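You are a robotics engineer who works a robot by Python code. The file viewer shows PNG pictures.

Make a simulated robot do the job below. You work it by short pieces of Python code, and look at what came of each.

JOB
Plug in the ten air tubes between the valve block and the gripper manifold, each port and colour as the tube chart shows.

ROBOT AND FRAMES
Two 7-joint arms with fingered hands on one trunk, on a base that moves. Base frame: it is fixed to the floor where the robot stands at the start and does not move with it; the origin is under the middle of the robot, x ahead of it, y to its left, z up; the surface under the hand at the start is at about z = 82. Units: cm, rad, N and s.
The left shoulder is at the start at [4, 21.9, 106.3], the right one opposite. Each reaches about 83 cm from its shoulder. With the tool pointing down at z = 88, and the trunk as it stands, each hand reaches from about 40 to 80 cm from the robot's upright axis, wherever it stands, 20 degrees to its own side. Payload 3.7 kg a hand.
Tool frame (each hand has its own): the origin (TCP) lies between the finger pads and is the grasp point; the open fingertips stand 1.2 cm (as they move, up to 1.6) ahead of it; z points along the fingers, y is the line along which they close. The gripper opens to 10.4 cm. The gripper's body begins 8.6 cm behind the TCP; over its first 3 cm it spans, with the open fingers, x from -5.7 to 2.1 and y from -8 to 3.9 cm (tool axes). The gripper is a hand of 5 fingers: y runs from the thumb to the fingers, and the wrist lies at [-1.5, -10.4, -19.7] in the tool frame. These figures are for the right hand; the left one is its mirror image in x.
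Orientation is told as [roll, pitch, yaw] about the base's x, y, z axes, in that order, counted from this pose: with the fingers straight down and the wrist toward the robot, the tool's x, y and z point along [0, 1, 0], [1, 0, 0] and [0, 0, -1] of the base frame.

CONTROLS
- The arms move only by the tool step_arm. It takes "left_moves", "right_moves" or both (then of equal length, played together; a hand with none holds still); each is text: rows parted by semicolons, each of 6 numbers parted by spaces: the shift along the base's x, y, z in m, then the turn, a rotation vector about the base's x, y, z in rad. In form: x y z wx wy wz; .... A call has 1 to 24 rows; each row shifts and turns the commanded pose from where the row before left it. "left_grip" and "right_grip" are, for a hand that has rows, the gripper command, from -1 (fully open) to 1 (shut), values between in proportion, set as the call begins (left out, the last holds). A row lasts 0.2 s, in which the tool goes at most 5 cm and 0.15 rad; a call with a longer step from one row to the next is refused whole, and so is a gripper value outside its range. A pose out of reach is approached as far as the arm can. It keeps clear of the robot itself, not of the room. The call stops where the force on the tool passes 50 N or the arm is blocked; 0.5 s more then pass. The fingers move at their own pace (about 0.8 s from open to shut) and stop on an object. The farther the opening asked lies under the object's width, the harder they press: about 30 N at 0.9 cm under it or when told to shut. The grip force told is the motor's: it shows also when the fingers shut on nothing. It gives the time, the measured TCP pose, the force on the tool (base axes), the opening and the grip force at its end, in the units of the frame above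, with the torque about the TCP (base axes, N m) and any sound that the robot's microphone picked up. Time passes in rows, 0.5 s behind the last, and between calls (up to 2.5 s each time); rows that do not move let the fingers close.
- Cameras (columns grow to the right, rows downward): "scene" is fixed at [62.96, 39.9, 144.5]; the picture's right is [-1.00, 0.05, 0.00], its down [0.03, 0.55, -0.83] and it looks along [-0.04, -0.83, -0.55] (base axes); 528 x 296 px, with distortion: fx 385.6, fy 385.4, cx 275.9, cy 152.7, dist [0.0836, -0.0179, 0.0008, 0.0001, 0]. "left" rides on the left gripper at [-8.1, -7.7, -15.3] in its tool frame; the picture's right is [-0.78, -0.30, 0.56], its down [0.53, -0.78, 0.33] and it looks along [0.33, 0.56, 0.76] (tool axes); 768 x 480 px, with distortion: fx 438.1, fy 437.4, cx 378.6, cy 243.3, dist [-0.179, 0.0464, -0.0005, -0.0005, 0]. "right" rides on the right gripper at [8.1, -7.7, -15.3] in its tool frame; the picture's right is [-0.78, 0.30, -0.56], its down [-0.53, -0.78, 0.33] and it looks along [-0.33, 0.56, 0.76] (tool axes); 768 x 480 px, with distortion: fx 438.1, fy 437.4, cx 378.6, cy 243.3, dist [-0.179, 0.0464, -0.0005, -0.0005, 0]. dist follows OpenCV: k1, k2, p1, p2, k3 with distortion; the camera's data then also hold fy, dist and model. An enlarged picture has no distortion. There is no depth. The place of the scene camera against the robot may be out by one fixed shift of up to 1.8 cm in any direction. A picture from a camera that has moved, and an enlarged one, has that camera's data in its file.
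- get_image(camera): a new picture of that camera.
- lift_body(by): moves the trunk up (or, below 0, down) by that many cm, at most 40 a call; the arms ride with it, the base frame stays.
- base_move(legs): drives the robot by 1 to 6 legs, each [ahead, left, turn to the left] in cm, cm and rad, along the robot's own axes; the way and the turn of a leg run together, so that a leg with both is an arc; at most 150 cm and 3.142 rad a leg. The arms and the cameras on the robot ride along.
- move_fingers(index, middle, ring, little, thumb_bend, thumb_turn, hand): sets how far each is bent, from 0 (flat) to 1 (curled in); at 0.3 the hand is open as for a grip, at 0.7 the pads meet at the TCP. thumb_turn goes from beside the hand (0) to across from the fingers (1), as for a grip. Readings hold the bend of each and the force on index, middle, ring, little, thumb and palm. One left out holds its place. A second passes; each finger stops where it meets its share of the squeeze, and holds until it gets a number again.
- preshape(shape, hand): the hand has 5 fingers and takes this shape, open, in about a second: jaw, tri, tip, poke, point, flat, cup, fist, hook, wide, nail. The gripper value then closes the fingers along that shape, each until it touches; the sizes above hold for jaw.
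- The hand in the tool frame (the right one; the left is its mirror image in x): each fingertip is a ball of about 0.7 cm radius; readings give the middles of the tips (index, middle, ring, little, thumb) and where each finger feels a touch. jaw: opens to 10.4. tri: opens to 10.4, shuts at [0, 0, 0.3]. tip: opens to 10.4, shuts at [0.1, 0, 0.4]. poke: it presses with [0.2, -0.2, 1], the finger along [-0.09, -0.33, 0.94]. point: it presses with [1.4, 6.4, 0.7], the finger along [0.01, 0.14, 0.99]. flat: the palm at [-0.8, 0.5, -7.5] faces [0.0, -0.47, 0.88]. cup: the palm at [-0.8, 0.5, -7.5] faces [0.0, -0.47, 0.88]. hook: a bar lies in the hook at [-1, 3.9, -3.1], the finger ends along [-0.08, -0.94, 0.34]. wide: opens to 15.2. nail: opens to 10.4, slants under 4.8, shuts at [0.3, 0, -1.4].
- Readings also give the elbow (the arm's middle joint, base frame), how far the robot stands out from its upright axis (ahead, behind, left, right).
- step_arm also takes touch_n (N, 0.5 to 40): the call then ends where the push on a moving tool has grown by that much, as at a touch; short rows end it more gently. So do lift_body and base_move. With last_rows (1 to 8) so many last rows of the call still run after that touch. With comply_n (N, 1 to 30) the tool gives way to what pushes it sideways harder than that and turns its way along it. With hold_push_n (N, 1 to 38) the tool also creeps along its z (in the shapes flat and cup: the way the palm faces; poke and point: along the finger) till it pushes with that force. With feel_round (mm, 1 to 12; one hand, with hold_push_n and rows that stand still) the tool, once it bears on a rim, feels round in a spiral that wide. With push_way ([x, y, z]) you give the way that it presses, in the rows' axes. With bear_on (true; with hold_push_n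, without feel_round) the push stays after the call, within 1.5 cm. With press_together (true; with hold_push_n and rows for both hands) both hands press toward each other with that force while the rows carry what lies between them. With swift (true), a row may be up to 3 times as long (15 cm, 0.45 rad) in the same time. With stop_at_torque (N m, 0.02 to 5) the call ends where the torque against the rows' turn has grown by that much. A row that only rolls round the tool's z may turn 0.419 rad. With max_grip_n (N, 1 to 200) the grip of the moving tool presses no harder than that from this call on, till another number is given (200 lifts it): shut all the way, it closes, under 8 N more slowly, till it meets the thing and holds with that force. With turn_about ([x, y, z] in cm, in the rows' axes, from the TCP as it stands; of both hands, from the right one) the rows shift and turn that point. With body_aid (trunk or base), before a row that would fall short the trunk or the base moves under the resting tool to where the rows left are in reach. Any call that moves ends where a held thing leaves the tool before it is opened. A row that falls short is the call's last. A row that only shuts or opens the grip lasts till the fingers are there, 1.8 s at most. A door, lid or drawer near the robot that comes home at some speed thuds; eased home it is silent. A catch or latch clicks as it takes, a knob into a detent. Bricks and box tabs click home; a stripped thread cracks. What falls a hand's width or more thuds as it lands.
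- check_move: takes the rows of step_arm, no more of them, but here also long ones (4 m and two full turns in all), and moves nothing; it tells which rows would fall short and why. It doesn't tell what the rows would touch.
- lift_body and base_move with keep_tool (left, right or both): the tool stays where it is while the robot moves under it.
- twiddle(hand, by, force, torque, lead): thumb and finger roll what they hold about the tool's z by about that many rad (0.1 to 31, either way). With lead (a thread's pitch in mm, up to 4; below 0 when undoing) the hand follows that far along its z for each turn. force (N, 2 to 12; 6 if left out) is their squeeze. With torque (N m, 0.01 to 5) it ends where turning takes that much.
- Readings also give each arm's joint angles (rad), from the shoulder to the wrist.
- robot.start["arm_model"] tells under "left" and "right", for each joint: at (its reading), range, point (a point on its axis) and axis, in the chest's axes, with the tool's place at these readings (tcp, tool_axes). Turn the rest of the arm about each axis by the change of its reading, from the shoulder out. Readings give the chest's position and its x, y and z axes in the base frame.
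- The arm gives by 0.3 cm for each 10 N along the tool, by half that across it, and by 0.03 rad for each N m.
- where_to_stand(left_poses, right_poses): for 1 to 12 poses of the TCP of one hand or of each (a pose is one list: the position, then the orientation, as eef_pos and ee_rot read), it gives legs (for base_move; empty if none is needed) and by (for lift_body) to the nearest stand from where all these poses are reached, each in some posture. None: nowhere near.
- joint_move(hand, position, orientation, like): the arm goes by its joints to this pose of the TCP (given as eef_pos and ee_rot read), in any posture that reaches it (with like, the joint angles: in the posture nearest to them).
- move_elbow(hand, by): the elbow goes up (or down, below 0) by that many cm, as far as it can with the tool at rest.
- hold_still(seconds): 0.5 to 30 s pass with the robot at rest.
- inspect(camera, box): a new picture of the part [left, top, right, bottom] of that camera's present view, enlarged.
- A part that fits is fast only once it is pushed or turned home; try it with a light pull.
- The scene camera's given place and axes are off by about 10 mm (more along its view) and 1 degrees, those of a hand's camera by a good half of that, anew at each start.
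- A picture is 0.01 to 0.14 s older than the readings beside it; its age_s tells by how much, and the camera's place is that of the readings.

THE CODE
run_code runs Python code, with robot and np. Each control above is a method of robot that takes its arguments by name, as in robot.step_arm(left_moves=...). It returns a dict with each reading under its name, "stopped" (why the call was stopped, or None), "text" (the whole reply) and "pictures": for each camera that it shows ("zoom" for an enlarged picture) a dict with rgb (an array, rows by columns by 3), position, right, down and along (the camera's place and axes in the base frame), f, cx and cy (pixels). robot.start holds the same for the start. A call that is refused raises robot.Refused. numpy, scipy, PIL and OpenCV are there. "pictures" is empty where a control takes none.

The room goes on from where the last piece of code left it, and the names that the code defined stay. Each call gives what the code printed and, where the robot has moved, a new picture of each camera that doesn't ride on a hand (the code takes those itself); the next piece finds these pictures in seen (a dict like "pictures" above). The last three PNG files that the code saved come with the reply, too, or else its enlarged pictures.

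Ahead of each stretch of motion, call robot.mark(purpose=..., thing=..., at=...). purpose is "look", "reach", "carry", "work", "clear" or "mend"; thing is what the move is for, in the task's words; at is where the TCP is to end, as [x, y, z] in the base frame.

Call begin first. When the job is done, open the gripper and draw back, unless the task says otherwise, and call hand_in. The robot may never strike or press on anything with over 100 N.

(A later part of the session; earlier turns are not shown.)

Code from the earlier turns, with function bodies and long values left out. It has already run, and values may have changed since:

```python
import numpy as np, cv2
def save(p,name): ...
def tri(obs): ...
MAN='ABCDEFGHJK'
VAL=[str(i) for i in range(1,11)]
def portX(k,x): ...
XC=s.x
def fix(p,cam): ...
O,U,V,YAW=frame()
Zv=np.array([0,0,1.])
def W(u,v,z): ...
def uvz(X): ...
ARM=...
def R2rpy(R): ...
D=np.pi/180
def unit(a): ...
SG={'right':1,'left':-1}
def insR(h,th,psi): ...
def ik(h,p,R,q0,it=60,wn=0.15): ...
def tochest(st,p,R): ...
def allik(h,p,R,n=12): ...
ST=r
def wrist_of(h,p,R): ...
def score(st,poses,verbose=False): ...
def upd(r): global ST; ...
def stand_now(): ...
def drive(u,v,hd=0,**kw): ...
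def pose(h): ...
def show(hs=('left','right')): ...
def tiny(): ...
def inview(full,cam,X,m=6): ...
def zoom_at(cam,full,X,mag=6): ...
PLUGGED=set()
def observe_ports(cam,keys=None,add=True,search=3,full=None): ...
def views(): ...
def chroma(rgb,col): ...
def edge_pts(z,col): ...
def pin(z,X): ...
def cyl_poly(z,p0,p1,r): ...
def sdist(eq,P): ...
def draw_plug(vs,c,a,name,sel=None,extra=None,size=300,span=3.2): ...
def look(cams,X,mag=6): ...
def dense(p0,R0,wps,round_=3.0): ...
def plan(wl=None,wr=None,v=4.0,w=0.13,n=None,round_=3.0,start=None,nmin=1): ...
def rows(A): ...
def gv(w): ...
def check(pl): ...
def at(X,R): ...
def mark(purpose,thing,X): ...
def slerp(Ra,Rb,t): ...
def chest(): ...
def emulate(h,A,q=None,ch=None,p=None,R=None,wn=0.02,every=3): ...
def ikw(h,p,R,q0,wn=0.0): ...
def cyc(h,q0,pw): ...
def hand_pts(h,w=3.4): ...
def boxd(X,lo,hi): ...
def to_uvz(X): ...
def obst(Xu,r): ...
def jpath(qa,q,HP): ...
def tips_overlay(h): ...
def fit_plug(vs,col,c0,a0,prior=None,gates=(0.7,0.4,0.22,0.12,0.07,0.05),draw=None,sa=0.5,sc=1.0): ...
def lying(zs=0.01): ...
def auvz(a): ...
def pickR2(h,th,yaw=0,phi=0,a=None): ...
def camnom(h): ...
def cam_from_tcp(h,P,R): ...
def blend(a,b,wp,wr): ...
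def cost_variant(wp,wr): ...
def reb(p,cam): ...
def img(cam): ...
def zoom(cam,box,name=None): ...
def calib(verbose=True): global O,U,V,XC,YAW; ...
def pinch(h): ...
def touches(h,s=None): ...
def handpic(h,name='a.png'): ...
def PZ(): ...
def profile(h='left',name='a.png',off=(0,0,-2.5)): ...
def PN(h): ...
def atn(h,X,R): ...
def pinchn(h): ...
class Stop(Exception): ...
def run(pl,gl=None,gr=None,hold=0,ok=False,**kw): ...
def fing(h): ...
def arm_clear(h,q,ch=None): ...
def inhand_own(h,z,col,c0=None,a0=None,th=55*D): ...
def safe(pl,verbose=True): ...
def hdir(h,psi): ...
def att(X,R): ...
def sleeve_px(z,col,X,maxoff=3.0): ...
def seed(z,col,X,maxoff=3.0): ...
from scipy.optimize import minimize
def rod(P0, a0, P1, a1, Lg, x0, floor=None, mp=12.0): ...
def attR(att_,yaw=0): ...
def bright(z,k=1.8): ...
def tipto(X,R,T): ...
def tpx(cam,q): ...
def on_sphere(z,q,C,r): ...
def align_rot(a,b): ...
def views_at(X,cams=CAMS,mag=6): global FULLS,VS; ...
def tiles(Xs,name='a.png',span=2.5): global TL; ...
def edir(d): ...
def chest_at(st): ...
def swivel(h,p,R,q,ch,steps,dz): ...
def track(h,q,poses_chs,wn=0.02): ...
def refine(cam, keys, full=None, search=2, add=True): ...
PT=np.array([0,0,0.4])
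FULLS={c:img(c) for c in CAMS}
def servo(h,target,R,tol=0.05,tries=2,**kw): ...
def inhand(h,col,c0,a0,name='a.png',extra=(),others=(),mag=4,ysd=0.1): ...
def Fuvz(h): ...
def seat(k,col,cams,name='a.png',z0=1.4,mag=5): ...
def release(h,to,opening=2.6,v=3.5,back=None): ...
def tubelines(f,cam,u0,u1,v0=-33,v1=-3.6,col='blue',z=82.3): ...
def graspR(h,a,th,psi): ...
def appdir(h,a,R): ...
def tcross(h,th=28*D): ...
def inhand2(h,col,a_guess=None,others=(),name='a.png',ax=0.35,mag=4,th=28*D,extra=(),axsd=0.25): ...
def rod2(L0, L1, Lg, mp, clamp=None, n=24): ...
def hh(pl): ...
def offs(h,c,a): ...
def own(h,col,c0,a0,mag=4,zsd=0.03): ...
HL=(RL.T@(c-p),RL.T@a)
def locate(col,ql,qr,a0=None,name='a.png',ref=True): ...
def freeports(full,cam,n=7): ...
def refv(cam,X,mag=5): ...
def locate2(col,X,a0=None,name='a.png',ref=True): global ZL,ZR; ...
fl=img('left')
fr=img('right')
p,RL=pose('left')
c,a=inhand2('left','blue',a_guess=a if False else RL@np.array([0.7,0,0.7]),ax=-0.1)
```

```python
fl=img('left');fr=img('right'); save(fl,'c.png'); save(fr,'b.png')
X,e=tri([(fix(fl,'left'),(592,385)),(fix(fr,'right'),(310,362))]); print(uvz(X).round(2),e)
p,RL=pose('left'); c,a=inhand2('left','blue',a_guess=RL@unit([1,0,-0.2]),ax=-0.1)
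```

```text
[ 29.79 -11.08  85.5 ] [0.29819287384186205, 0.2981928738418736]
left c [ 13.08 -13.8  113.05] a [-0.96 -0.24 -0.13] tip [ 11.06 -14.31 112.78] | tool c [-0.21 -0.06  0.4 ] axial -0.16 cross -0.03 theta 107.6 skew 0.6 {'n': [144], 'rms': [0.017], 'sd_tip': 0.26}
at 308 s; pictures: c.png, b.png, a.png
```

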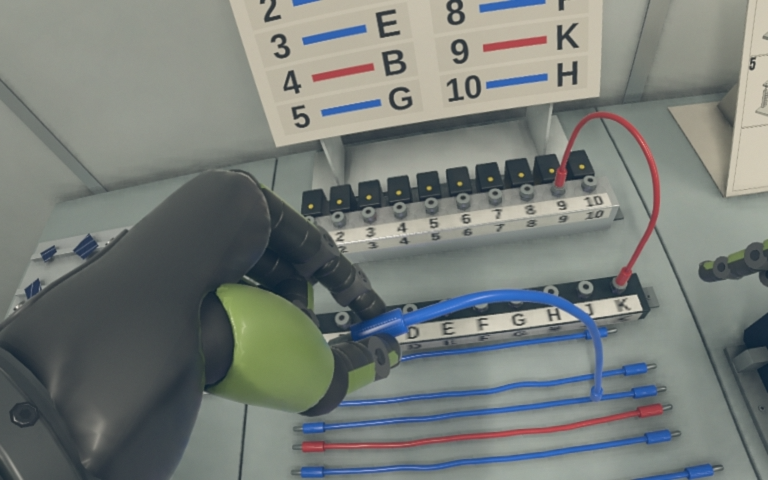

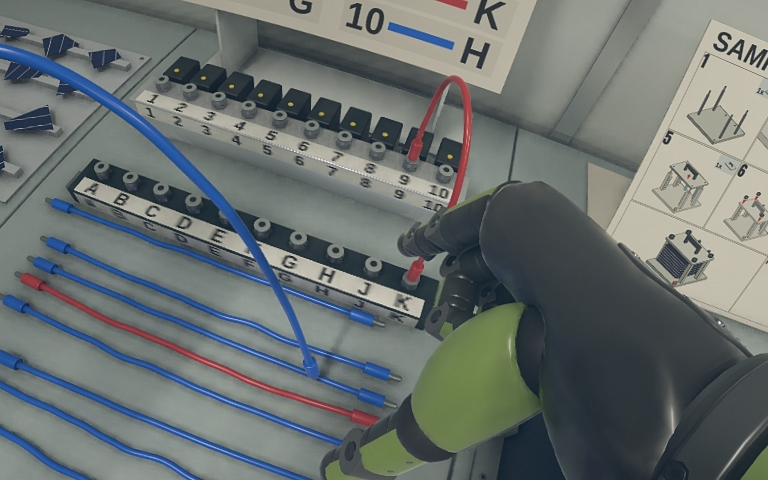

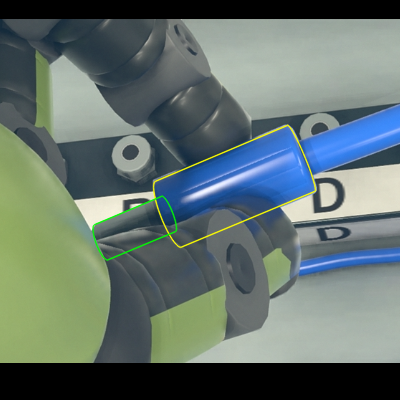

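```python
cR,aR=locate2('blue',X,unit(-Zv+0.1*U))
z=zoom_at('scene',img('scene'),cR,6); draw_plug([fix(z,'scene')],cR,aR,'b.png')
```

```text
plug [ 29.39 -12.34  84.42] [ 0.21 -0.07 -0.97] {'n': [28, 171], 'rms': [0.028, 0.018], 'sd_tip': 0.078}
at 320 s; pictures: a.png, b.png
```

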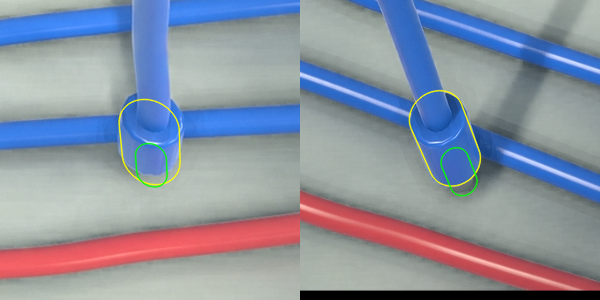

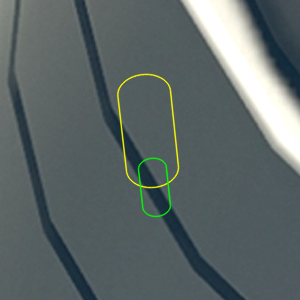

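```python
Rg=graspR('right',aR,28*D,20*D); b=appdir('right',aR,Rg)
pl=plan(wr=[att(cR-5*b+6*Zv,Rg),att(cR-2.8*b+0.3*Zv,Rg)],v=3.5)
print(hh(pl))
if safe(pl):
    mark('reach','right plug of the blue tube for 10-H',att(cR,Rg)[0])
    run(pl,gr=gv(2.4),max_grip_n=7.5,hold=1); show(); fing('right'); print(arm_clear('right',np.array(ST['right_joint angles'])))
    z=fix(zoom_at('right',FULLS['right'] if False else img('right'),cR,4),'right')
    stand=lambda c,a: np.r_[((c+2.1*a)[2]-82.28)/0.02]
    c,a,inf=fit_plug([z],'blue',cR,aR,prior=stand,sa=0.2,draw='a.png'); print(uvz(c).round(2),auvz(a).round(2),inf)
    handpic('left','b.png')
```

```text
12.2
right rows 7 arm clr wafer/table [ 5.7 15.8] hand clr wafer/chart/tent [ 7.2 28.9 26.6] err 0.0 q [ 1.14  0.62 -1.47  1.89  0.56 -1.2   1.58] elbow [ 58. -43. 106.]
left uvz [ 12.68 -13.84 113.31] F [0.3, -0.6, -0.9] T [0.02, 0.02, 0.0] open 0.65 grip 7.6 q [ 1.73  0.82 -1.23  2.23  1.16 -1.72  1.97] elbow [-22. -24. 122.]
right uvz [ 32.24 -13.28  85.71] F [0.8, -0.1, -0.9] T [0.01, -0.01, -0.03] open 2.15 grip 0.1 q [ 1.15  0.62 -1.49  1.9   0.56 -1.19  1.6 ] elbow [ 59. -43. 107.]
right tips [[0.01, 1.92, 0.43], [0.03, -1.98, 0.3]] F [0.0, 0.0, 0.0, 0.1, 0.0, 0.0] touch None pinch [ 32.16 -13.24  85.37] touch z []
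(np.float64(5.781834049975956), np.float64(15.739408360280802), array([ 58.557, -42.524, 106.528]))
[ 29.79 -12.74  84.33] [ 0.19 -0.11 -0.98] {'n': [135], 'rms': [0.015], 'sd_tip': 0.049}
at 325 s; pictures: scene, a.png, b.png
```

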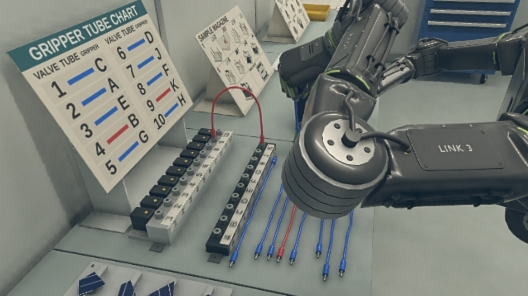

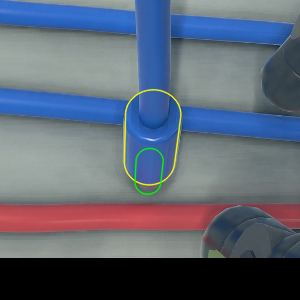

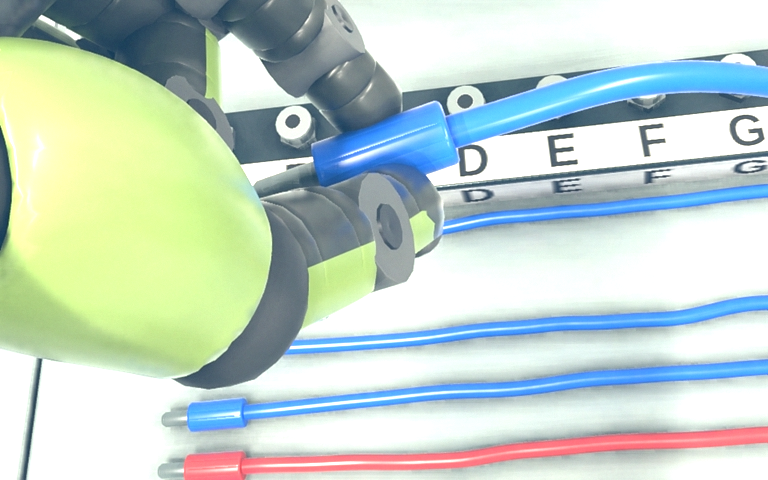

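```python
def ownfit(h,col,c0,a0,prior,mag=4,name=None):
    z=fix(zoom_at(h,FULL0[h],c0,mag),h)
    c,a,inf=fit_plug([z],col,c0,a0,prior=prior,gates=(0.6,0.35,0.2,0.1,0.06),sa=0.2)
    if name:
        p,R=pose(h); t=np.array(ST[h+'_fingertips']); draw_plug([z],c,a,name,size=400,extra=[p+R@t[0],p+R@t[4],p+R@PT])
    return c,a,inf
class _F0(dict):
    def __getitem__(s,h):
        f=dict(dict.__getitem__(s,h)); f.update(cam_from_tcp(h,*pose(h))); return f
FULL0=_F0({h:img(h) for h in ('left','right')})
cR,aR=c,a
Rg=graspR('right',aR,28*D,20*D); b=appdir('right',aR,Rg); G=cR-0.1*aR-0.06*b+0.06*Rg[:,1]
run(plan(wr=[att(G,Rg)],v=1.6),hold=2)
c,a,inf=ownfit('right','blue',cR,aR,stand,name='a.png'); o=offs('right',c,a); print(uvz(c).round(2),auvz(a).round(2),inf,o.round(2))
e=o-np.array([0.1,0.07,-0.06])
if abs(e[1])>0.09 or abs(e[2])>0.2 or abs(e[0])>0.2:
    A=np.zeros((1,6)); A[0,:3]=(e[0]*aR+e[1]*b+e[2]*Rg[:,1])/100; run({'right':A},hold=1)
    c,a,inf=ownfit('right','blue',c,a,stand,name='a.png'); o=offs('right',c,a); print('trimmed',o.round(2))
if abs(o[1]-0.07)<0.2:
    run({'right':np.zeros((1,6))},gr=1,max_grip_n=4,ok=True); show(['right']); fing('right'); print(tcross('right'))
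    c,a=inhand2('right','blue',a_guess=a,ax=0.1,name='b.png')
```

```text
[ 29.76 -12.86  84.34] [ 0.18 -0.1  -0.98] {'n': [133], 'rms': [0.015], 'sd_tip': 0.059} [ 0.05 -0.05 -0.15]
trimmed [ 0.06 -0.06 -0.04]
right uvz [ 29.79 -12.8   84.95] F [0.3, 0.5, 1.1] T [0.0, 0.01, 0.01] open 0.08 grip 2.9 q [ 1.15  0.54 -1.48  1.83  0.59 -1.23  1.6 ] elbow [ 57. -41. 106.]
right tips [[0.04, 0.81, 0.48], [-0.09, -1.29, 0.29]] F [4.3, 0.0, 0.0, 0.1, 4.7, 0.0] touch [[0.13, 0.4, 0.32], None, None, None, [-0.09, -0.8, 0.27]] pinch [ 29.7  -12.78  84.61] touch z [np.float64(84.66), np.float64(84.7)]
(0.0, -0.01)
right c [ 29.7  -13.01  84.67] a [ 0.21 -0.13 -0.97] tip [ 30.14 -13.27  82.63] | tool c [-0.06 -0.22  0.28] axial -0.07 cross -0.08 theta 29.1 skew -0.3 {'n': [84], 'rms': [0.02], 'sd_tip': 0.27}
at 330 s; pictures: scene, a.png, b.png
```

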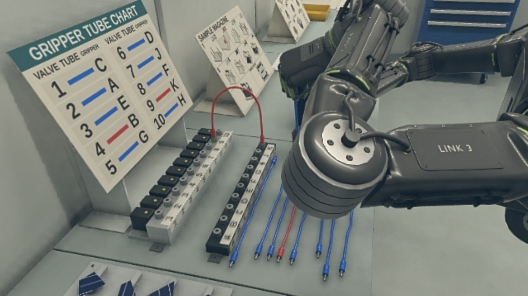

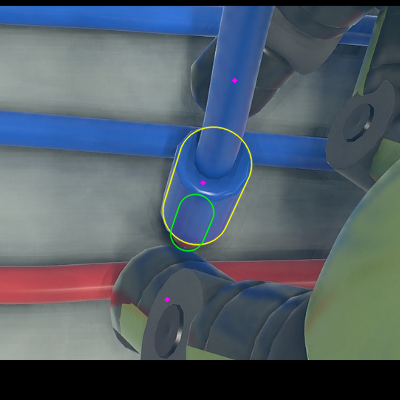

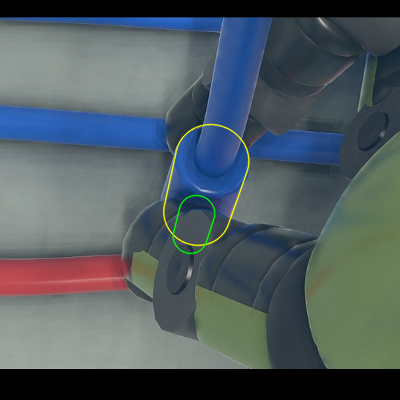

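```python
run({'right':np.zeros((1,6))},gr=1,max_grip_n=8,ok=True); print(ST['right_opening'],ST['right_grip_force'],tcross('right')); fing('right')
p,R=pose('right'); HR=(R.T@(c-p)+0.3*R.T@a,R.T@a); print(HR)
P10=portX('10',XC); PH=portX('H',XC)
def evalstand(st,poses):
    out=[]
    for nm,h,(p,R) in poses:
        ch=chest_at(st); pc,Rc=tochest(st,p,R); q,e,pts=ik(h,pc,Rc,np.array(ST[h+'_joint angles']),it=60)
        lo,hi=ARM[h]['lim'].T; mg=np.minimum(q-lo,hi-q); cl=arm_clear(h,q,ch)
        out.append('%s e%.2f mg%.2f J4 %.2f clr %.1f el%s'%(nm,e,mg.min(),q[3],min(cl[:2]),cl[2].round(0)))
    print(st,' | '.join(out))
for st in [(14,-56,0,117),(14,-53,0,117),(14,-54,0.15,117),(18,-53,0.1,117),(10,-53,0,117),(14,-54,0,121)]:
    evalstand(st,[('R10',"right",att(P10+1.5*Zv,insR('right',28*D,15*D))),('LH','left',att(PH+1.4*Zv,insR('left',28*D,50*D))),('Lw','left',att(W(22,-3,98),insR('left',28*D,45*D)))])
tiny()
```

```text
0.13 3.8 (-0.05, -0.05)
right tips [[0.04, 0.81, 0.48], [-0.03, -1.35, 0.25]] F [4.3, 0.0, 0.0, 0.0, 4.2, 0.1] touch [[0.02, 0.51, 0.41], None, None, None, [-0.13, -0.76, 0.33]] pinch [ 29.71 -12.77  84.59] touch z [np.float64(84.52), np.float64(84.61)]
(array([-0.197, -0.225,  0.528]), array([-0.487, -0.006,  0.873]))
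(14, -56, 0, 117) R10 e0.00 mg1.06 J4 1.12 clr 2.4 el[ 54. -27. 108.] | LH e0.00 mg0.15 J4 1.10 clr 12.9 el[  2. -25. 103.] | Lw e0.00 mg0.26 J4 1.60 clr 23.5 el[ -7. -20. 114.]
(14, -53, 0, 117) R10 e0.00 mg1.16 J4 1.30 clr 2.3 el[ 56. -26. 108.] | LH e0.00 mg0.18 J4 1.23 clr 11.6 el[  1. -22. 102.] | Lw e0.00 mg0.21 J4 1.70 clr 24.4 el[ -8. -17. 115.]
(14, -54, 0.15, 117) R10 e0.00 mg1.10 J4 1.42 clr 3.4 el[ 57. -26. 109.] | LH e0.87 mg0.00 J4 1.01 clr 13.4 el[  2. -26. 104.] | Lw e0.00 mg0.28 J4 1.54 clr 23.4 el[ -7. -22. 114.]
(18, -53, 0.1, 117) R10 e0.00 mg1.07 J4 1.45 clr 2.3 el[ 60. -24. 108.] | LH e0.00 mg0.20 J4 1.29 clr 11.2 el[  1. -24. 102.] | Lw e0.00 mg0.25 J4 1.74 clr 23.7 el[ -8. -20. 114.]
(10, -53, 0, 117) R10 e0.00 mg1.22 J4 1.26 clr 2.8 el[ 53. -27. 109.] | LH e0.00 mg0.04 J4 1.03 clr 13.2 el[  1. -23. 104.] | Lw e0.00 mg0.21 J4 1.57 clr 24.4 el[ -8. -18. 115.]
(14, -54, 0, 121) R10 e0.00 mg1.10 J4 1.19 clr 4.1 el[ 55. -27. 111.] | LH e0.00 mg0.15 J4 1.11 clr 13.2 el[  2. -25. 104.] | Lw e0.00 mg0.19 J4 1.65 clr 22.3 el[ -7. -19. 113.]
at 331 s; pictures: scene, t.png
```

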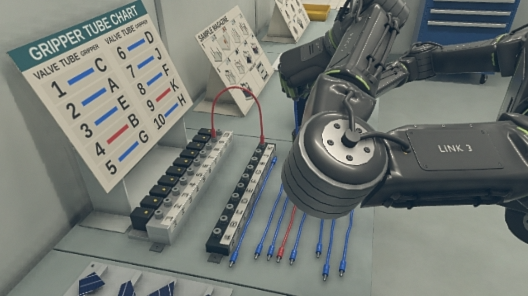

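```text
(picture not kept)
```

```python
for st in [(14,-53,-0.25,117),(12,-52,-0.25,117),(16,-53,-0.25,117),(14,-54,-0.12,117),(10,-52,-0.25,117)]:
    evalstand(st,[('R10',"right",att(P10+1.5*Zv,insR('right',28*D,15*D))),('R10_0',"right",att(P10+1.5*Zv,insR('right',28*D,0*D))),('LH','left',att(PH+1.4*Zv,insR('left',28*D,50*D)))])
upd(robot.hold_still(seconds=0.5)); print(ST['right_opening'],ST['right_grip_force'],tcross('right'),ST['right_bend']); fing('right'); print(ST['stands out'])
handpic('left','b.png'); handpic('right','a.png')
```

```text
(14, -53, -0.25, 117) R10 e0.00 mg0.72 J4 0.94 clr 2.1 el[ 51. -28. 108.] | R10_0 e0.00 mg0.62 J4 0.65 clr 2.6 el[ 48. -27. 108.] | LH e0.00 mg0.11 J4 1.49 clr 9.8 el[  0. -18. 100.]
(12, -52, -0.25, 117) R10 e0.00 mg0.79 J4 0.99 clr 2.1 el[ 51. -28. 108.] | R10_0 e0.00 mg0.69 J4 0.72 clr 2.3 el[ 48. -27. 108.] | LH e0.00 mg0.11 J4 1.44 clr 10.0 el[  0. -17. 101.]
(16, -53, -0.25, 117) R10 e0.00 mg0.70 J4 0.96 clr 2.0 el[ 52. -28. 108.] | R10_0 e0.00 mg0.61 J4 0.69 clr 2.4 el[ 50. -27. 108.] | LH e0.00 mg0.10 J4 1.57 clr 9.4 el[  0. -17. 100.]
(14, -54, -0.12, 117) R10 e0.00 mg0.92 J4 1.08 clr 2.1 el[ 53. -28. 108.] | R10_0 e0.00 mg0.81 J4 0.85 clr 2.1 el[ 51. -26. 108.] | LH e0.00 mg0.23 J4 1.32 clr 11.0 el[  0. -21. 102.]
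(10, -52, -0.25, 117) R10 e0.00 mg0.81 J4 0.96 clr 2.3 el[ 49. -29. 108.] | R10_0 e0.00 mg0.63 J4 0.66 clr 2.8 el[ 47. -27. 108.] | LH e0.00 mg0.13 J4 1.36 clr 10.6 el[  0. -17. 101.]
0.13 3.7 (-0.03, -0.07) [0.66, 0.98, 0.99, 1.0, 0.67, 1.0]
right tips [[0.04, 0.81, 0.48], [-0.03, -1.35, 0.25]] F [4.4, 0.1, 0.0, 0.0, 4.2, 0.1] touch [[0.02, 0.46, 0.45], None, None, None, [-0.12, -0.66, 0.26]] pinch [ 29.71 -12.76  84.59] touch z [np.float64(84.48), np.float64(84.67)]
[54.8, 33.7, 50.8, 42.7]
at 332 s; pictures: scene, b.png, a.png
```

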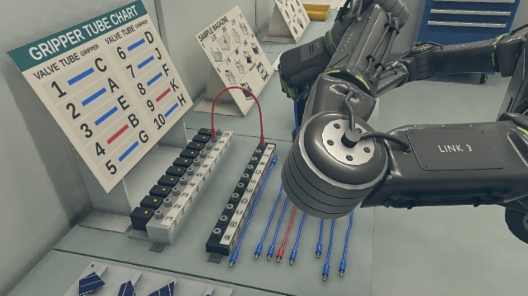

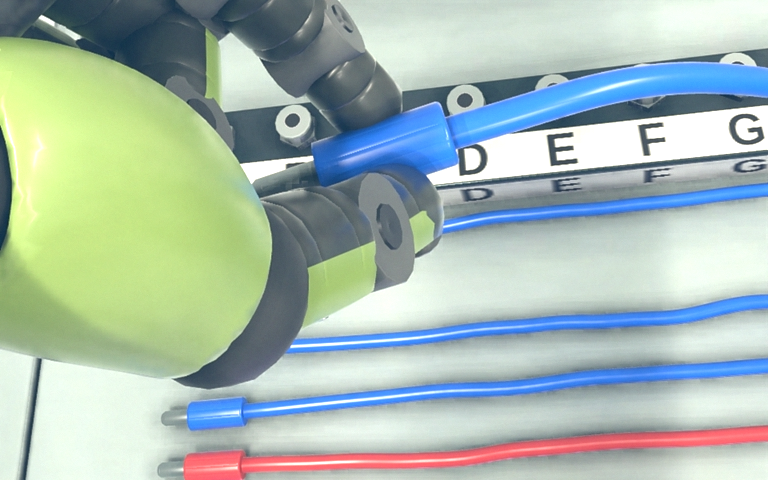

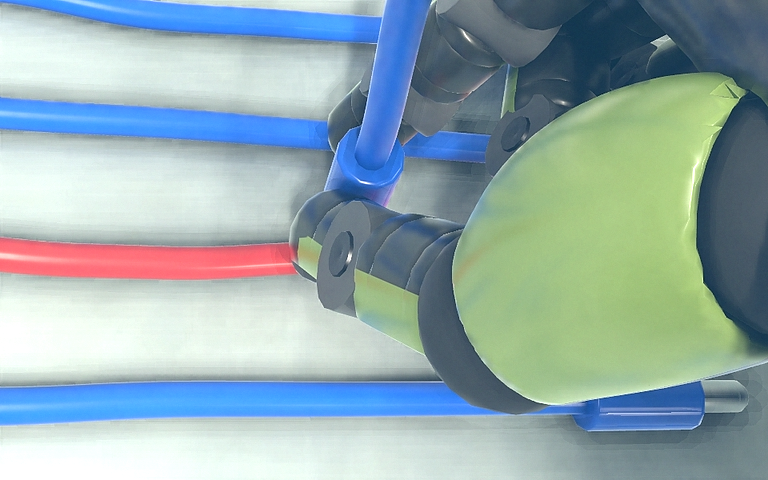

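```python
RR1=insR('right',29*D,15*D); RL1=insR('left',28*D,25*D)
p,R=pose('right')
pl=plan([att(W(14,-12,106),RL1)],[(p+3*Zv,R),att(W(31,-11,103),RR1)],v=3.0,w=0.1)
print(hh(pl))
if safe(pl) and hh(pl)>2:
    mark('carry','blue tube to ports 10 and H',att(P10+4*Zv,RR1)[0])
    run(pl,hold=1); show(); fing('left'); fing('right')
    run({'right':np.zeros((1,6))},gr=1,max_grip_n=9,ok=True); print(ST['right_opening'],ST['right_grip_force'],tcross('right'))
    p,R=pose('right'); c,a=inhand2('right','blue',a_guess=R@HR[1],ax=0.0,name='a.png')
    save(img('left'),'c.png')
```

```text
7.6
left rows 8 arm clr wafer/table [42.1 29.2] hand clr wafer/chart/tent [34.1 32.8 46.2] err 0.0 q [ 1.69  0.77 -1.47  2.25  0.95 -1.67  2.27] elbow [-20. -23. 120.]
right rows 8 arm clr wafer/table [ 6.  16.7] hand clr wafer/chart/tent [10.3 28.1 26.5] err 0.0 q [ 1.36  0.69 -1.21  1.91  1.02 -1.17  1.4 ] elbow [ 61. -43. 113.]
left uvz [ 14.02 -12.12 106.41] F [-0.8, -0.7, 0.2] T [-0.01, 0.01, -0.03] open 0.65 grip 7.7 q [ 1.58  0.76 -1.35  2.25  0.92 -1.74  2.22] elbow [-20. -23. 118.]
right uvz [ 31.25 -11.16 103.34] F [-0.2, 0.6, -0.2] T [0.03, 0.0, -0.03] open 0.0 grip 3.3 q [ 1.38  0.7  -1.24  1.92  1.02 -1.17  1.41] elbow [ 61. -43. 113.]
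left tips [[-0.15, 1.02, 0.45], [0.04, -1.12, 0.3]] F [7.2, 0.0, 0.0, 0.0, 7.2, 0.1] touch [[-0.14, 0.58, 0.42], None, None, None, [-0.03, -0.48, 0.29]] pinch [ 14.17 -12.05 106.1 ] touch z [np.float64(106.1), np.float64(106.17)]
right tips [[0.11, 0.66, 0.47], [0.03, -1.17, 0.27]] F [3.2, 0.0, 0.1, 0.0, 3.7, 0.0] touch [[-0.1, 0.43, 0.38], None, None, None, [-0.21, -0.66, 0.44]] pinch [ 31.09 -11.11 103.03] touch z [np.float64(102.96), np.float64(102.85)]
0.09 4.1 (-0.26, -0.19)
right c [ 31.33 -11.41 103.14] a [-0.23  0.04 -0.97] tip [ 30.84 -11.34 101.1 ] | tool c [-0.21 -0.23  0.07] axial -0.21 cross -0.35 theta 15.3 skew -1.5 {'n': [92], 'rms': [0.025], 'sd_tip': 0.28}
at 338 s; pictures: scene, a.png, c.png
```

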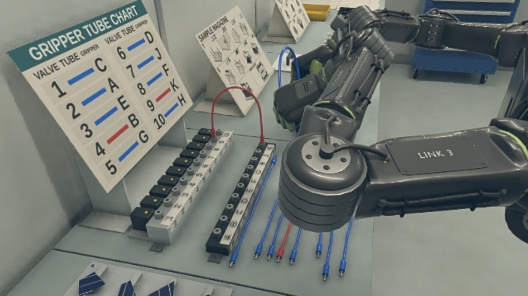

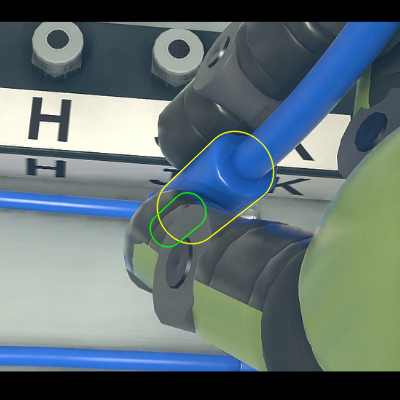

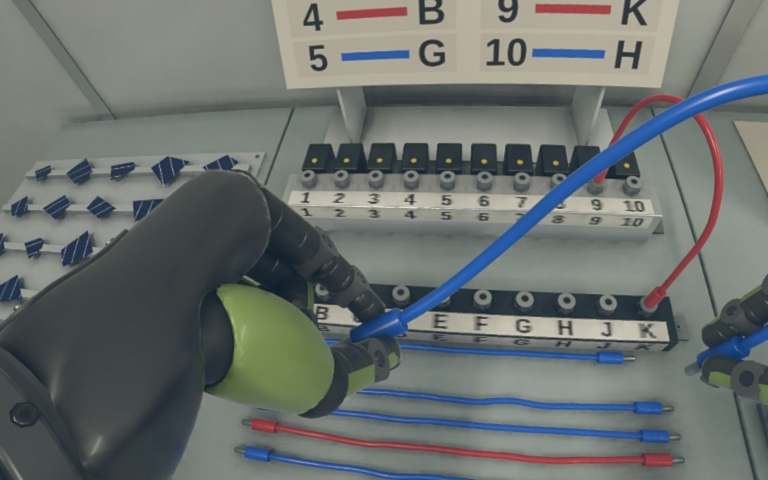

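```python
run({'left':np.zeros((2,6))},gl=1,max_grip_n=3,ok=True)
for i in range(3):
    upd(robot.hold_still(seconds=0.6)); print(ST['time_s'],ST['left_grip_force'],ST['left_opening'],ST['right_grip_force'],tcross('right'),ST['left_touch'][0] if ST.get('left_touch') else None)
zl=handpic('left','a.png'); zr=handpic('right','b.png'); save(img('left'),'c.png')
```

```text
['stopped in row 1 (right hand): the held thing left the tool; the commanded pose is now the measured one']
342.7 2.9 0.66 9.3 None [-0.05, 0.52, 0.38]
343.6 2.6 0.67 8.9 None [-0.04, 0.61, 0.39]
344.5 3.5 0.67 9.4 None [-0.11, 0.63, 0.4]
at 347 s; pictures: scene, a.png, b.png, c.png
```

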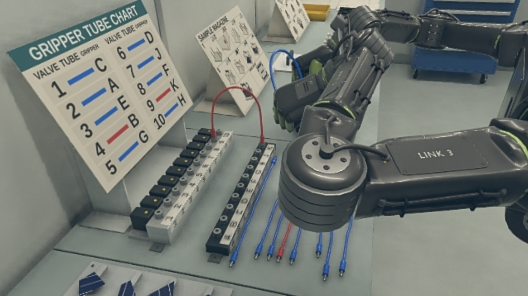

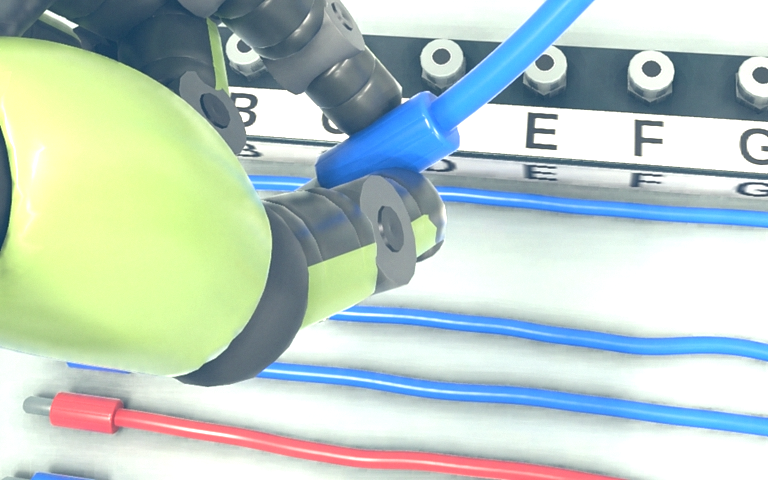

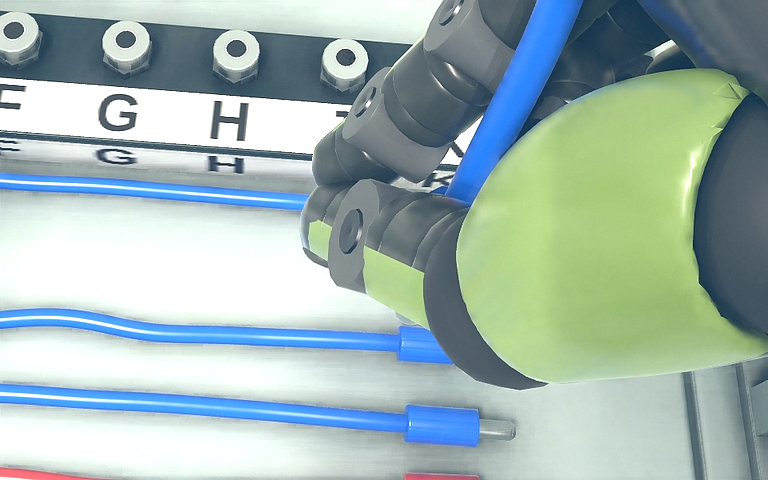

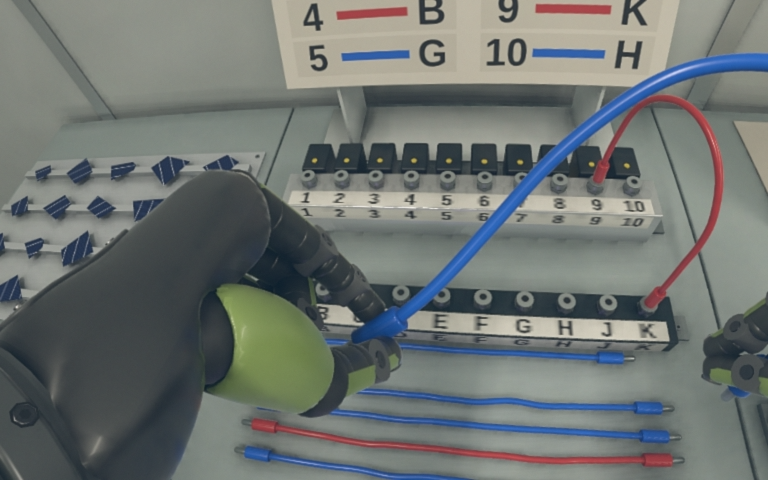

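```python
def inh(h,col,th0,ax=-0.1,name='a.png',ths=(0,-20,20,-40)):
    p,R=pose(h); t=np.array(ST[h+'_fingertips']); mid=(t[0]+t[4])/2
    z=fix(zoom_at(h,FULL0[h],p+R@mid,4),h); best=None
    def pr(c,a):
        d=R.T@(c-p)-mid; at_=R.T@a; off=d-at_*(d@at_); return np.array([off[1]/0.08,np.hypot(off[0],off[2])/0.5,(d@at_-ax)/0.25,at_[1]/0.1])
    for dth in ths:
        th=th0+dth*D; at0=np.array([-SG[h]*np.sin(th),0,np.cos(th)])
        c,a,inf=fit_plug([z],col,p+R@(mid+ax*at0),R@at0,prior=pr,gates=(0.45,0.3,0.2,0.12,0.06),sa=0.3,sc=0.6)
        if best is None or inf['n'][0]>best[2]['n'][0]: best=(c,a,inf)
    c,a,inf=best; ct=R.T@(c-p);at_=R.T@a; d=ct-mid; bt=np.array([SG[h]*at_[2],0,-SG[h]*at_[0]]); th=np.arctan2(-SG[h]*at_[0],at_[2])
    print(h,'c',uvz(c).round(2),'a',auvz(a).round(2),'tool c',ct.round(2),'axial',round(d@at_,2),'cross',round(d@bt,2),'theta',round(np.degrees(th),1),'skew',round(np.degrees(np.arcsin(at_[1])),1),inf['n'])
    if name: draw_plug([z],c,a,name,size=400)
    return c,a,th
c,a,thL=inh('left','blue',70*D)
save(img('left'),'c.png'); zoom('scene',[240,20,400,160],'b.png')
```

```text
left c [ 14.38 -12.03 106.3 ] a [-0.74 -0.36 -0.57] tool c [-0.27 -0.07  0.28] axial -0.23 cross -0.07 theta 83.0 skew -1.1 [137]
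at 352 s; pictures: a.png, c.png, b.png
```

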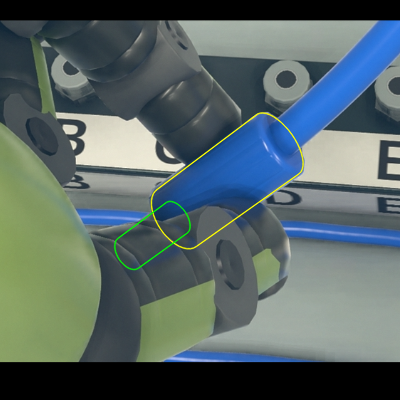

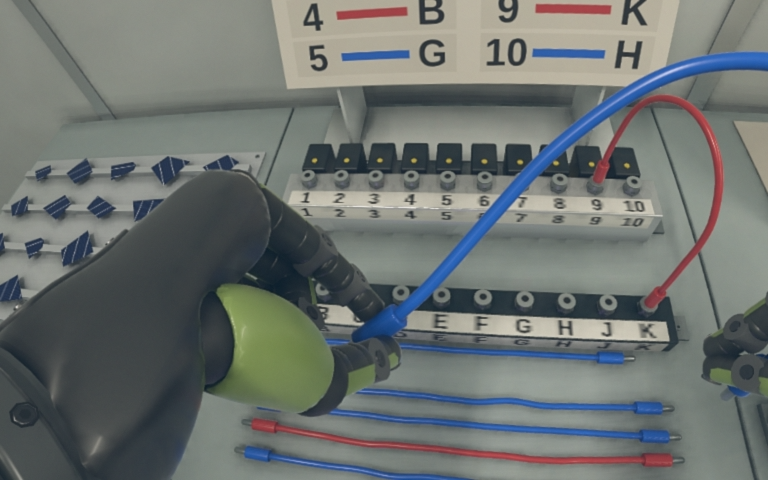

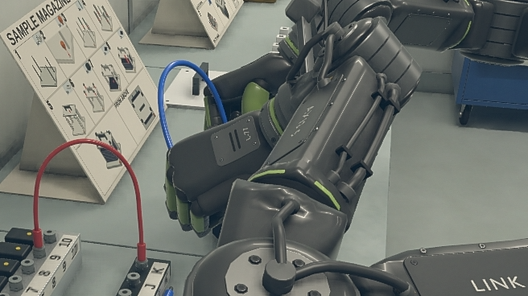

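```python
RL1=insR('left',28*D,20*D); p,R=pose('right')
pl=plan([att(W(18,-13.5,95),RL1)],[(p+2*Zv,R)],v=3.0,w=0.1)
print(hh(pl))
if safe(pl) and hh(pl)>2:
    mark('mend','left plug of the blue tube, turn upright',att(W(18,-13.5,95),RL1)[0])
    run(pl,hold=1); show()
    run({'left':np.zeros((1,6))},gl=1,max_grip_n=1.5); print(ST['time_s'],ST['left_grip_force'],ST['left_finger forces'])
    for i in range(5):
        c,a,thL=inh('left','blue',thL-8*D,ths=(0,-20)); upd(robot.hold_still(seconds=0.5)); print(ST['time_s'],ST['left_finger forces'][0],tcross('left',thL))
        if thL<38*D: break
    run({'left':np.zeros((1,6))},gl=1,max_grip_n=5); c,a,thL=inh('left','blue',thL,ths=(0,-15))
    save(img('left'),'c.png'); handpic('right','b.png')
```

```text
6.1
left rows 6 arm clr wafer/table [34.9 21.5] hand clr wafer/chart/tent [29.1 30.4 43.2] err 0.0 q [ 1.37  0.67 -1.55  2.23  0.59 -1.6   2.3 ] elbow [-17. -22. 112.]
right rows 6 arm clr wafer/table [14.3 24.1] hand clr wafer/chart/tent [12.  30.8 26.6] err 0.0 q [ 1.42  0.69 -1.22  1.91  1.07 -1.19  1.4 ] elbow [ 61. -42. 114.]
left uvz [ 17.71 -13.66  95.3 ] F [-0.3, 0.4, -0.9] T [-0.03, 0.01, 0.02] open 0.39 grip 2.9 q [ 1.36  0.67 -1.54  2.23  0.59 -1.61  2.3 ] elbow [-18. -22. 112.]
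right uvz [ 31.33 -11.14 105.32] F [0.1, -1.1, -0.3] T [0.0, 0.01, 0.03] open 0.01 grip 9.1 q [ 1.42  0.69 -1.22  1.91  1.07 -1.2   1.4 ] elbow [ 61. -42. 114.]
356.7 1.7 [1.1, 0.1, 0.1, 0.0, 1.0, 0.0]
left c [ 17.94 -13.64  95.18] a [-0.13 -0.06 -0.99] tool c [-0.12 -0.06  0.22] axial -0.15 cross 0.06 theta 36.5 skew -0.7 [109]
358.7 1.2 (-0.04, -0.03)
left c [ 17.98 -13.64  95.2 ] a [-0.14 -0.07 -0.99] tool c [-0.16 -0.07  0.22] axial -0.15 cross 0.03 theta 36.9 skew -0.6 [103]
at 359 s; pictures: scene, a.png, c.png, b.png
```

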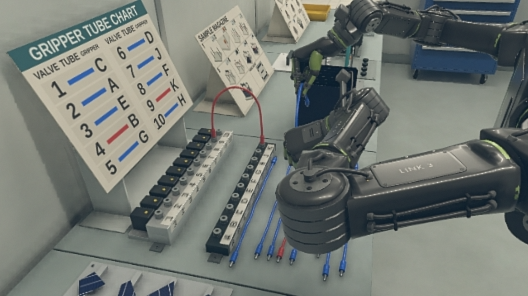

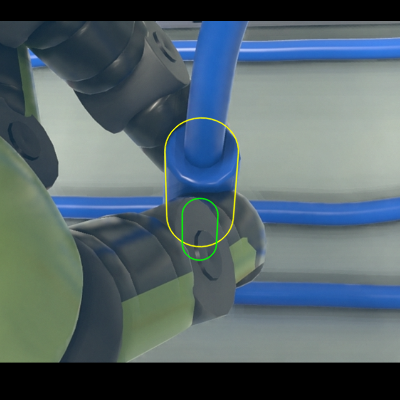

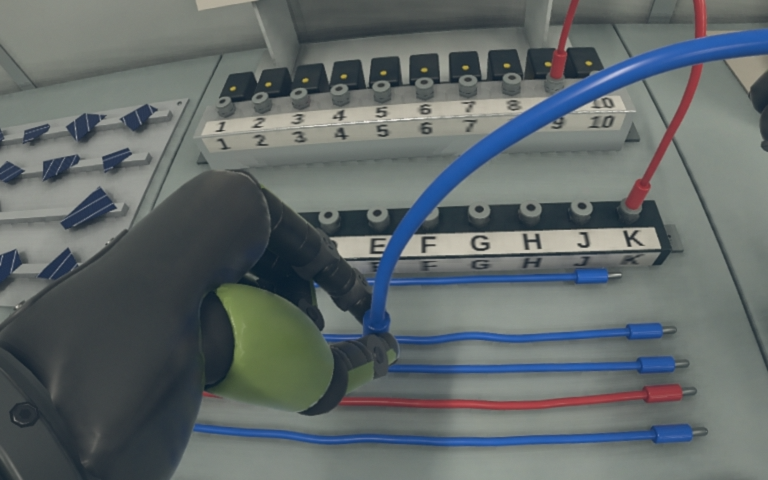

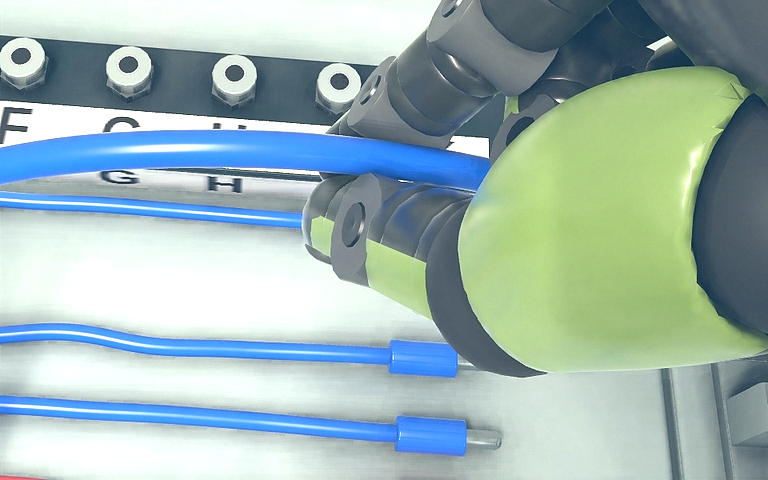

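```python
def rod3(z0,Lg=12.5,mp=9,floor=82.28,ring=None,n=20,x0=None,tipx=None):
    Lt=33.7; l=Lt/n; ln=np.r_[1.2,np.full(n,l),1.2,2.1]
    def pts(x):
        xx=np.r_[np.pi/2,x,x[-1]]; return np.array([0,z0])+np.vstack([[0,0],np.cumsum(np.c_[ln*np.cos(xx),ln*np.sin(xx)],0)])
    dl=np.r_[l/2,np.full(n-1,l),l/2]
    def E(x):
        p=pts(x); d=np.diff(np.r_[np.pi/2,x]); e=0.5*np.sum(d*d/dl)+((p[1:n+1,1]+p[2:n+2,1]).sum()*l/2+mp*p[n+2,1])/Lg**3
        e+=0.5*min(p[-1,1]-floor,0)**2+0.5*min(p[-2,1]-floor-0.29,0)**2
        if tipx is not None: e+=0.5*(p[-1,0]-tipx)**2
        if ring is not None: k,rx=ring; e+=0.5*(p[k,0]-rx)**2
        return e
    x=minimize(E,np.linspace(np.pi/2,-1.2,n+1) if x0 is None else x0,method='BFGS').x; p=pts(x)
    out=[p[-2].round(1).tolist(),'slope',round(np.degrees(x[-1])),'apex',p[:,1].max().round(1)]
    if tipx is not None: out+=['Fx/Fz',round((p[-1,0]-tipx)/max(floor-p[-1,1],1e-9),2)]
    if ring is not None: out+=['ring',p[ring[0]].round(1).tolist()]
    return out
for z0 in (89.6,87.0):
    print(z0,'free',rod3(z0))
    for tx in (14,17,20,23): print('  tip at',tx,rod3(z0,tipx=tx))
    for k,rx in ((5,0),(6,0),(7,0),(7,1.5),(8,0),(8,2),(9,3),(10,4)): print('  ring',rod3(z0,ring=(k,rx)))
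tiny()
```

```text
89.6 free [[27.9, 83.5], 'slope', -35, 'apex', np.float64(96.4)]
  tip at 14 [[14.8, 84.2], 'slope', -113, 'apex', np.float64(100.2), 'Fx/Fz', np.float64(0.45)]
  tip at 17 [[17.3, 84.3], 'slope', -99, 'apex', np.float64(100.1), 'Fx/Fz', np.float64(0.53)]
  tip at 20 [[19.8, 84.4], 'slope', -85, 'apex', np.float64(99.7), 'Fx/Fz', np.float64(0.6)]
  tip at 23 [[22.3, 84.2], 'slope', -71, 'apex', np.float64(99.1), 'Fx/Fz', np.float64(0.64)]
  ring [[19.1, 84.2], 'slope', -65, 'apex', np.float64(100.1), 'ring', [0.1, 97.5]]
  ring [[19.2, 87.7], 'slope', -60, 'apex', np.float64(101.5), 'ring', [0.0, 99.1]]
  ring [[19.2, 91.2], 'slope', -54, 'apex', np.float64(103.0), 'ring', [0.0, 100.7]]
  ring [[19.8, 88.3], 'slope', -59, 'apex', np.float64(101.7), 'ring', [1.5, 100.4]]
  ring [[19.1, 94.9], 'slope', -47, 'apex', np.float64(104.4), 'ring', [0.0, 102.2]]
  ring [[20.0, 91.1], 'slope', -54, 'apex', np.float64(102.9), 'ring', [2.0, 101.8]]
  ring [[20.3, 93.1], 'slope', -50, 'apex', np.float64(103.7), 'ring', [3.0, 103.0]]
  ring [[20.5, 95.1], 'slope', -47, 'apex', np.float64(104.4), 'ring', [4.0, 104.1]]
87.0 free [[29.0, 83.3], 'slope', -28, 'apex', np.float64(94.1)]
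  tip at 14 [[14.8, 84.2], 'slope', -112, 'apex', np.float64(99.0), 'Fx/Fz', np.float64(0.51)]
  tip at 17 [[17.3, 84.3], 'slope', -98, 'apex', np.float64(98.9), 'Fx/Fz', np.float64(0.6)]
  tip at 20 [[19.8, 84.4], 'slope', -84, 'apex', np.float64(98.5), 'Fx/Fz', np.float64(0.68)]
  tip at 23 [[22.3, 84.2], 'slope', -70, 'apex', np.float64(97.7), 'Fx/Fz', np.float64(0.74)]
  ring [[21.0, 84.0], 'slope', -56, 'apex', np.float64(97.9), 'ring', [0.0, 94.9]]
  ring [[19.2, 85.1], 'slope', -60, 'apex', np.float64(98.9), 'ring', [0.0, 96.5]]
  ring [[19.2, 88.6], 'slope', -54, 'apex', np.float64(100.4), 'ring', [0.0, 98.1]]
  ring [[19.8, 85.7], 'slope', -59, 'apex', np.float64(99.1), 'ring', [1.5, 97.8]]
  ring [[19.1, 92.3], 'slope', -47, 'apex', np.float64(101.8), 'ring', [0.0, 99.6]]
  ring [[20.0, 88.5], 'slope', -54, 'apex', np.float64(100.3), 'ring', [2.0, 99.2]]
  ring [[20.3, 90.5], 'slope', -50, 'apex', np.float64(101.1), 'ring', [3.0, 100.4]]
  ring [[20.5, 92.5], 'slope', -47, 'apex', np.float64(101.8), 'ring', [4.0, 101.5]]
at 359 s; pictures: t.png
```

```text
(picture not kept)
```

```python
def rod4(z0,a0=90,Lg=12.5,mp=9,floor=82.28,n=18):
    Lt=33.7; l=Lt/n; ln=np.r_[1.2,np.full(n,l),1.2,2.1]; a0=np.radians(a0)
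    def pts(x):
        xx=np.r_[a0,x,x[-1]]; return np.array([0,z0])+np.vstack([[0,0],np.cumsum(np.c_[ln*np.cos(xx),ln*np.sin(xx)],0)])
    dl=np.r_[l/2,np.full(n-1,l),l/2]
    def E(x):
        p=pts(x); d=np.diff(np.r_[a0,x]); e=0.5*np.sum(d*d/dl)+((p[1:n+1,1]+p[2:n+2,1]).sum()*l/2+mp*p[n+2,1])/Lg**3
        return e+0.5*min(p[-1,1]-floor,0)**2
    x=minimize(E,np.linspace(a0,-1.2,n+1),method='BFGS').x; p=pts(x)
    return p[-2].round(1).tolist(),'slope',round(np.degrees(x[-1])),'apex',round(p[:,1].max(),1),'moment',round((a0-x[0])/dl[0],3)
print('check 113, 7deg',rod4(113,7,floor=0),rod4(113,7,Lg=11.5,floor=0))
for a0 in (83,90,100):
    for z0 in (130,103,101,99,96): print(a0,z0,rod4(z0,a0))
tiny()
```

```text
check 113, 7deg ([13.6, 83.4], 'slope', -84, 'apex', np.float64(113.1), 'moment', np.float64(0.208)) ([11.8, 82.6], 'slope', -87, 'apex', np.float64(113.1), 'moment', np.float64(0.238))
83 130 ([17.8, 111.3], 'slope', -78, 'apex', np.float64(134.7), 'moment', np.float64(0.268))
83 103 ([17.8, 84.3], 'slope', -78, 'apex', np.float64(107.7), 'moment', np.float64(0.268))
83 101 ([20.3, 84.3], 'slope', -71, 'apex', np.float64(106.0), 'moment', np.float64(0.248))
83 99 ([22.5, 84.1], 'slope', -63, 'apex', np.float64(104.3), 'moment', np.float64(0.234))
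83 96 ([25.1, 83.9], 'slope', -52, 'apex', np.float64(101.6), 'moment', np.float64(0.219))
90 130 ([17.8, 112.4], 'slope', -77, 'apex', np.float64(135.2), 'moment', np.float64(0.267))
90 103 ([17.8, 85.4], 'slope', -77, 'apex', np.float64(108.2), 'moment', np.float64(0.267))
90 101 ([18.9, 84.3], 'slope', -74, 'apex', np.float64(106.4), 'moment', np.float64(0.257))
90 99 ([21.1, 84.2], 'slope', -67, 'apex', np.float64(104.7), 'moment', np.float64(0.241))
90 96 ([23.9, 84.0], 'slope', -56, 'apex', np.float64(102.1), 'moment', np.float64(0.224))
100 130 ([17.8, 114.0], 'slope', -76, 'apex', np.float64(136.0), 'moment', np.float64(0.262))
100 103 ([17.8, 87.0], 'slope', -76, 'apex', np.float64(109.0), 'moment', np.float64(0.262))
100 101 ([17.8, 85.0], 'slope', -76, 'apex', np.float64(107.0), 'moment', np.float64(0.262))
100 99 ([19.2, 84.3], 'slope', -72, 'apex', np.float64(105.2), 'moment', np.float64(0.25))
100 96 ([22.0, 84.1], 'slope', -61, 'apex', np.float64(102.7), 'moment', np.float64(0.23))
at 359 s; pictures: t.png
```

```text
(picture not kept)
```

```python
p,RL=pose('left'); pr,RR=pose('right')
mark('mend','right plug of the blue tube for 10-H',W(30,-11,84.6))
pl=plan([att(W(13,-17.5,104.5),RL)],[att(W(27,-12.5,105),RR)],v=3.0)
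print(hh(pl))
if safe(pl) and hh(pl)>2:
    run(pl,gl=1,max_grip_n=9); print(ST['left_grip_force'],tcross('left',37*D))
    run({'right':np.zeros((1,6))},gr=gv(3.2),ok=True)
    pl=plan(wr=[att(W(31,-12,108),RR),att(W(37,-12,104),RR),att(W(37.5,-12,97),RR)],v=3.5); print(safe(pl))
    run(pl,hold=1,ok=True); show()
    save(img('right'),'b.png'); save(img('left'),'c.png')
```

```text
5.7
left rows 6 arm clr wafer/table [35.8 21.5] hand clr wafer/chart/tent [30.  31.2 44. ] err 0.0 q [ 1.56  0.8  -1.35  2.44  0.93 -1.76  2.28] elbow [-21. -23. 117.]
right rows 6 arm clr wafer/table [14.7 24.5] hand clr wafer/chart/tent [13.5 31.5 27. ] err 0.0 q [ 1.43  0.62 -1.24  1.97  1.01 -1.26  1.53] elbow [ 59. -40. 114.]
9.0 (0.07, 0.06)
right rows 7 arm clr wafer/table [ 9.9 23.3] hand clr wafer/chart/tent [ 3.2 29.5 23.7] err 0.0 q [ 1.22  0.87 -1.24  1.9   1.02 -0.98  1.26] elbow [ 63. -48. 111.]
True
left uvz [ 12.84 -17.61 104.84] F [-0.9, 0.1, 0.4] T [0.04, -0.03, -0.01] open 0.32 grip 8.5 q [ 1.56  0.81 -1.35  2.46  0.93 -1.76  2.28] elbow [-22. -24. 117.]
right uvz [ 37.46 -12.06  97.25] F [0.5, -0.3, 0.3] T [0.03, 0.03, 0.03] open 3.12 grip 0.1 q [ 1.24  0.87 -1.25  1.91  1.02 -0.98  1.27] elbow [ 64. -48. 111.]
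at 367 s; pictures: scene, b.png, c.png
```

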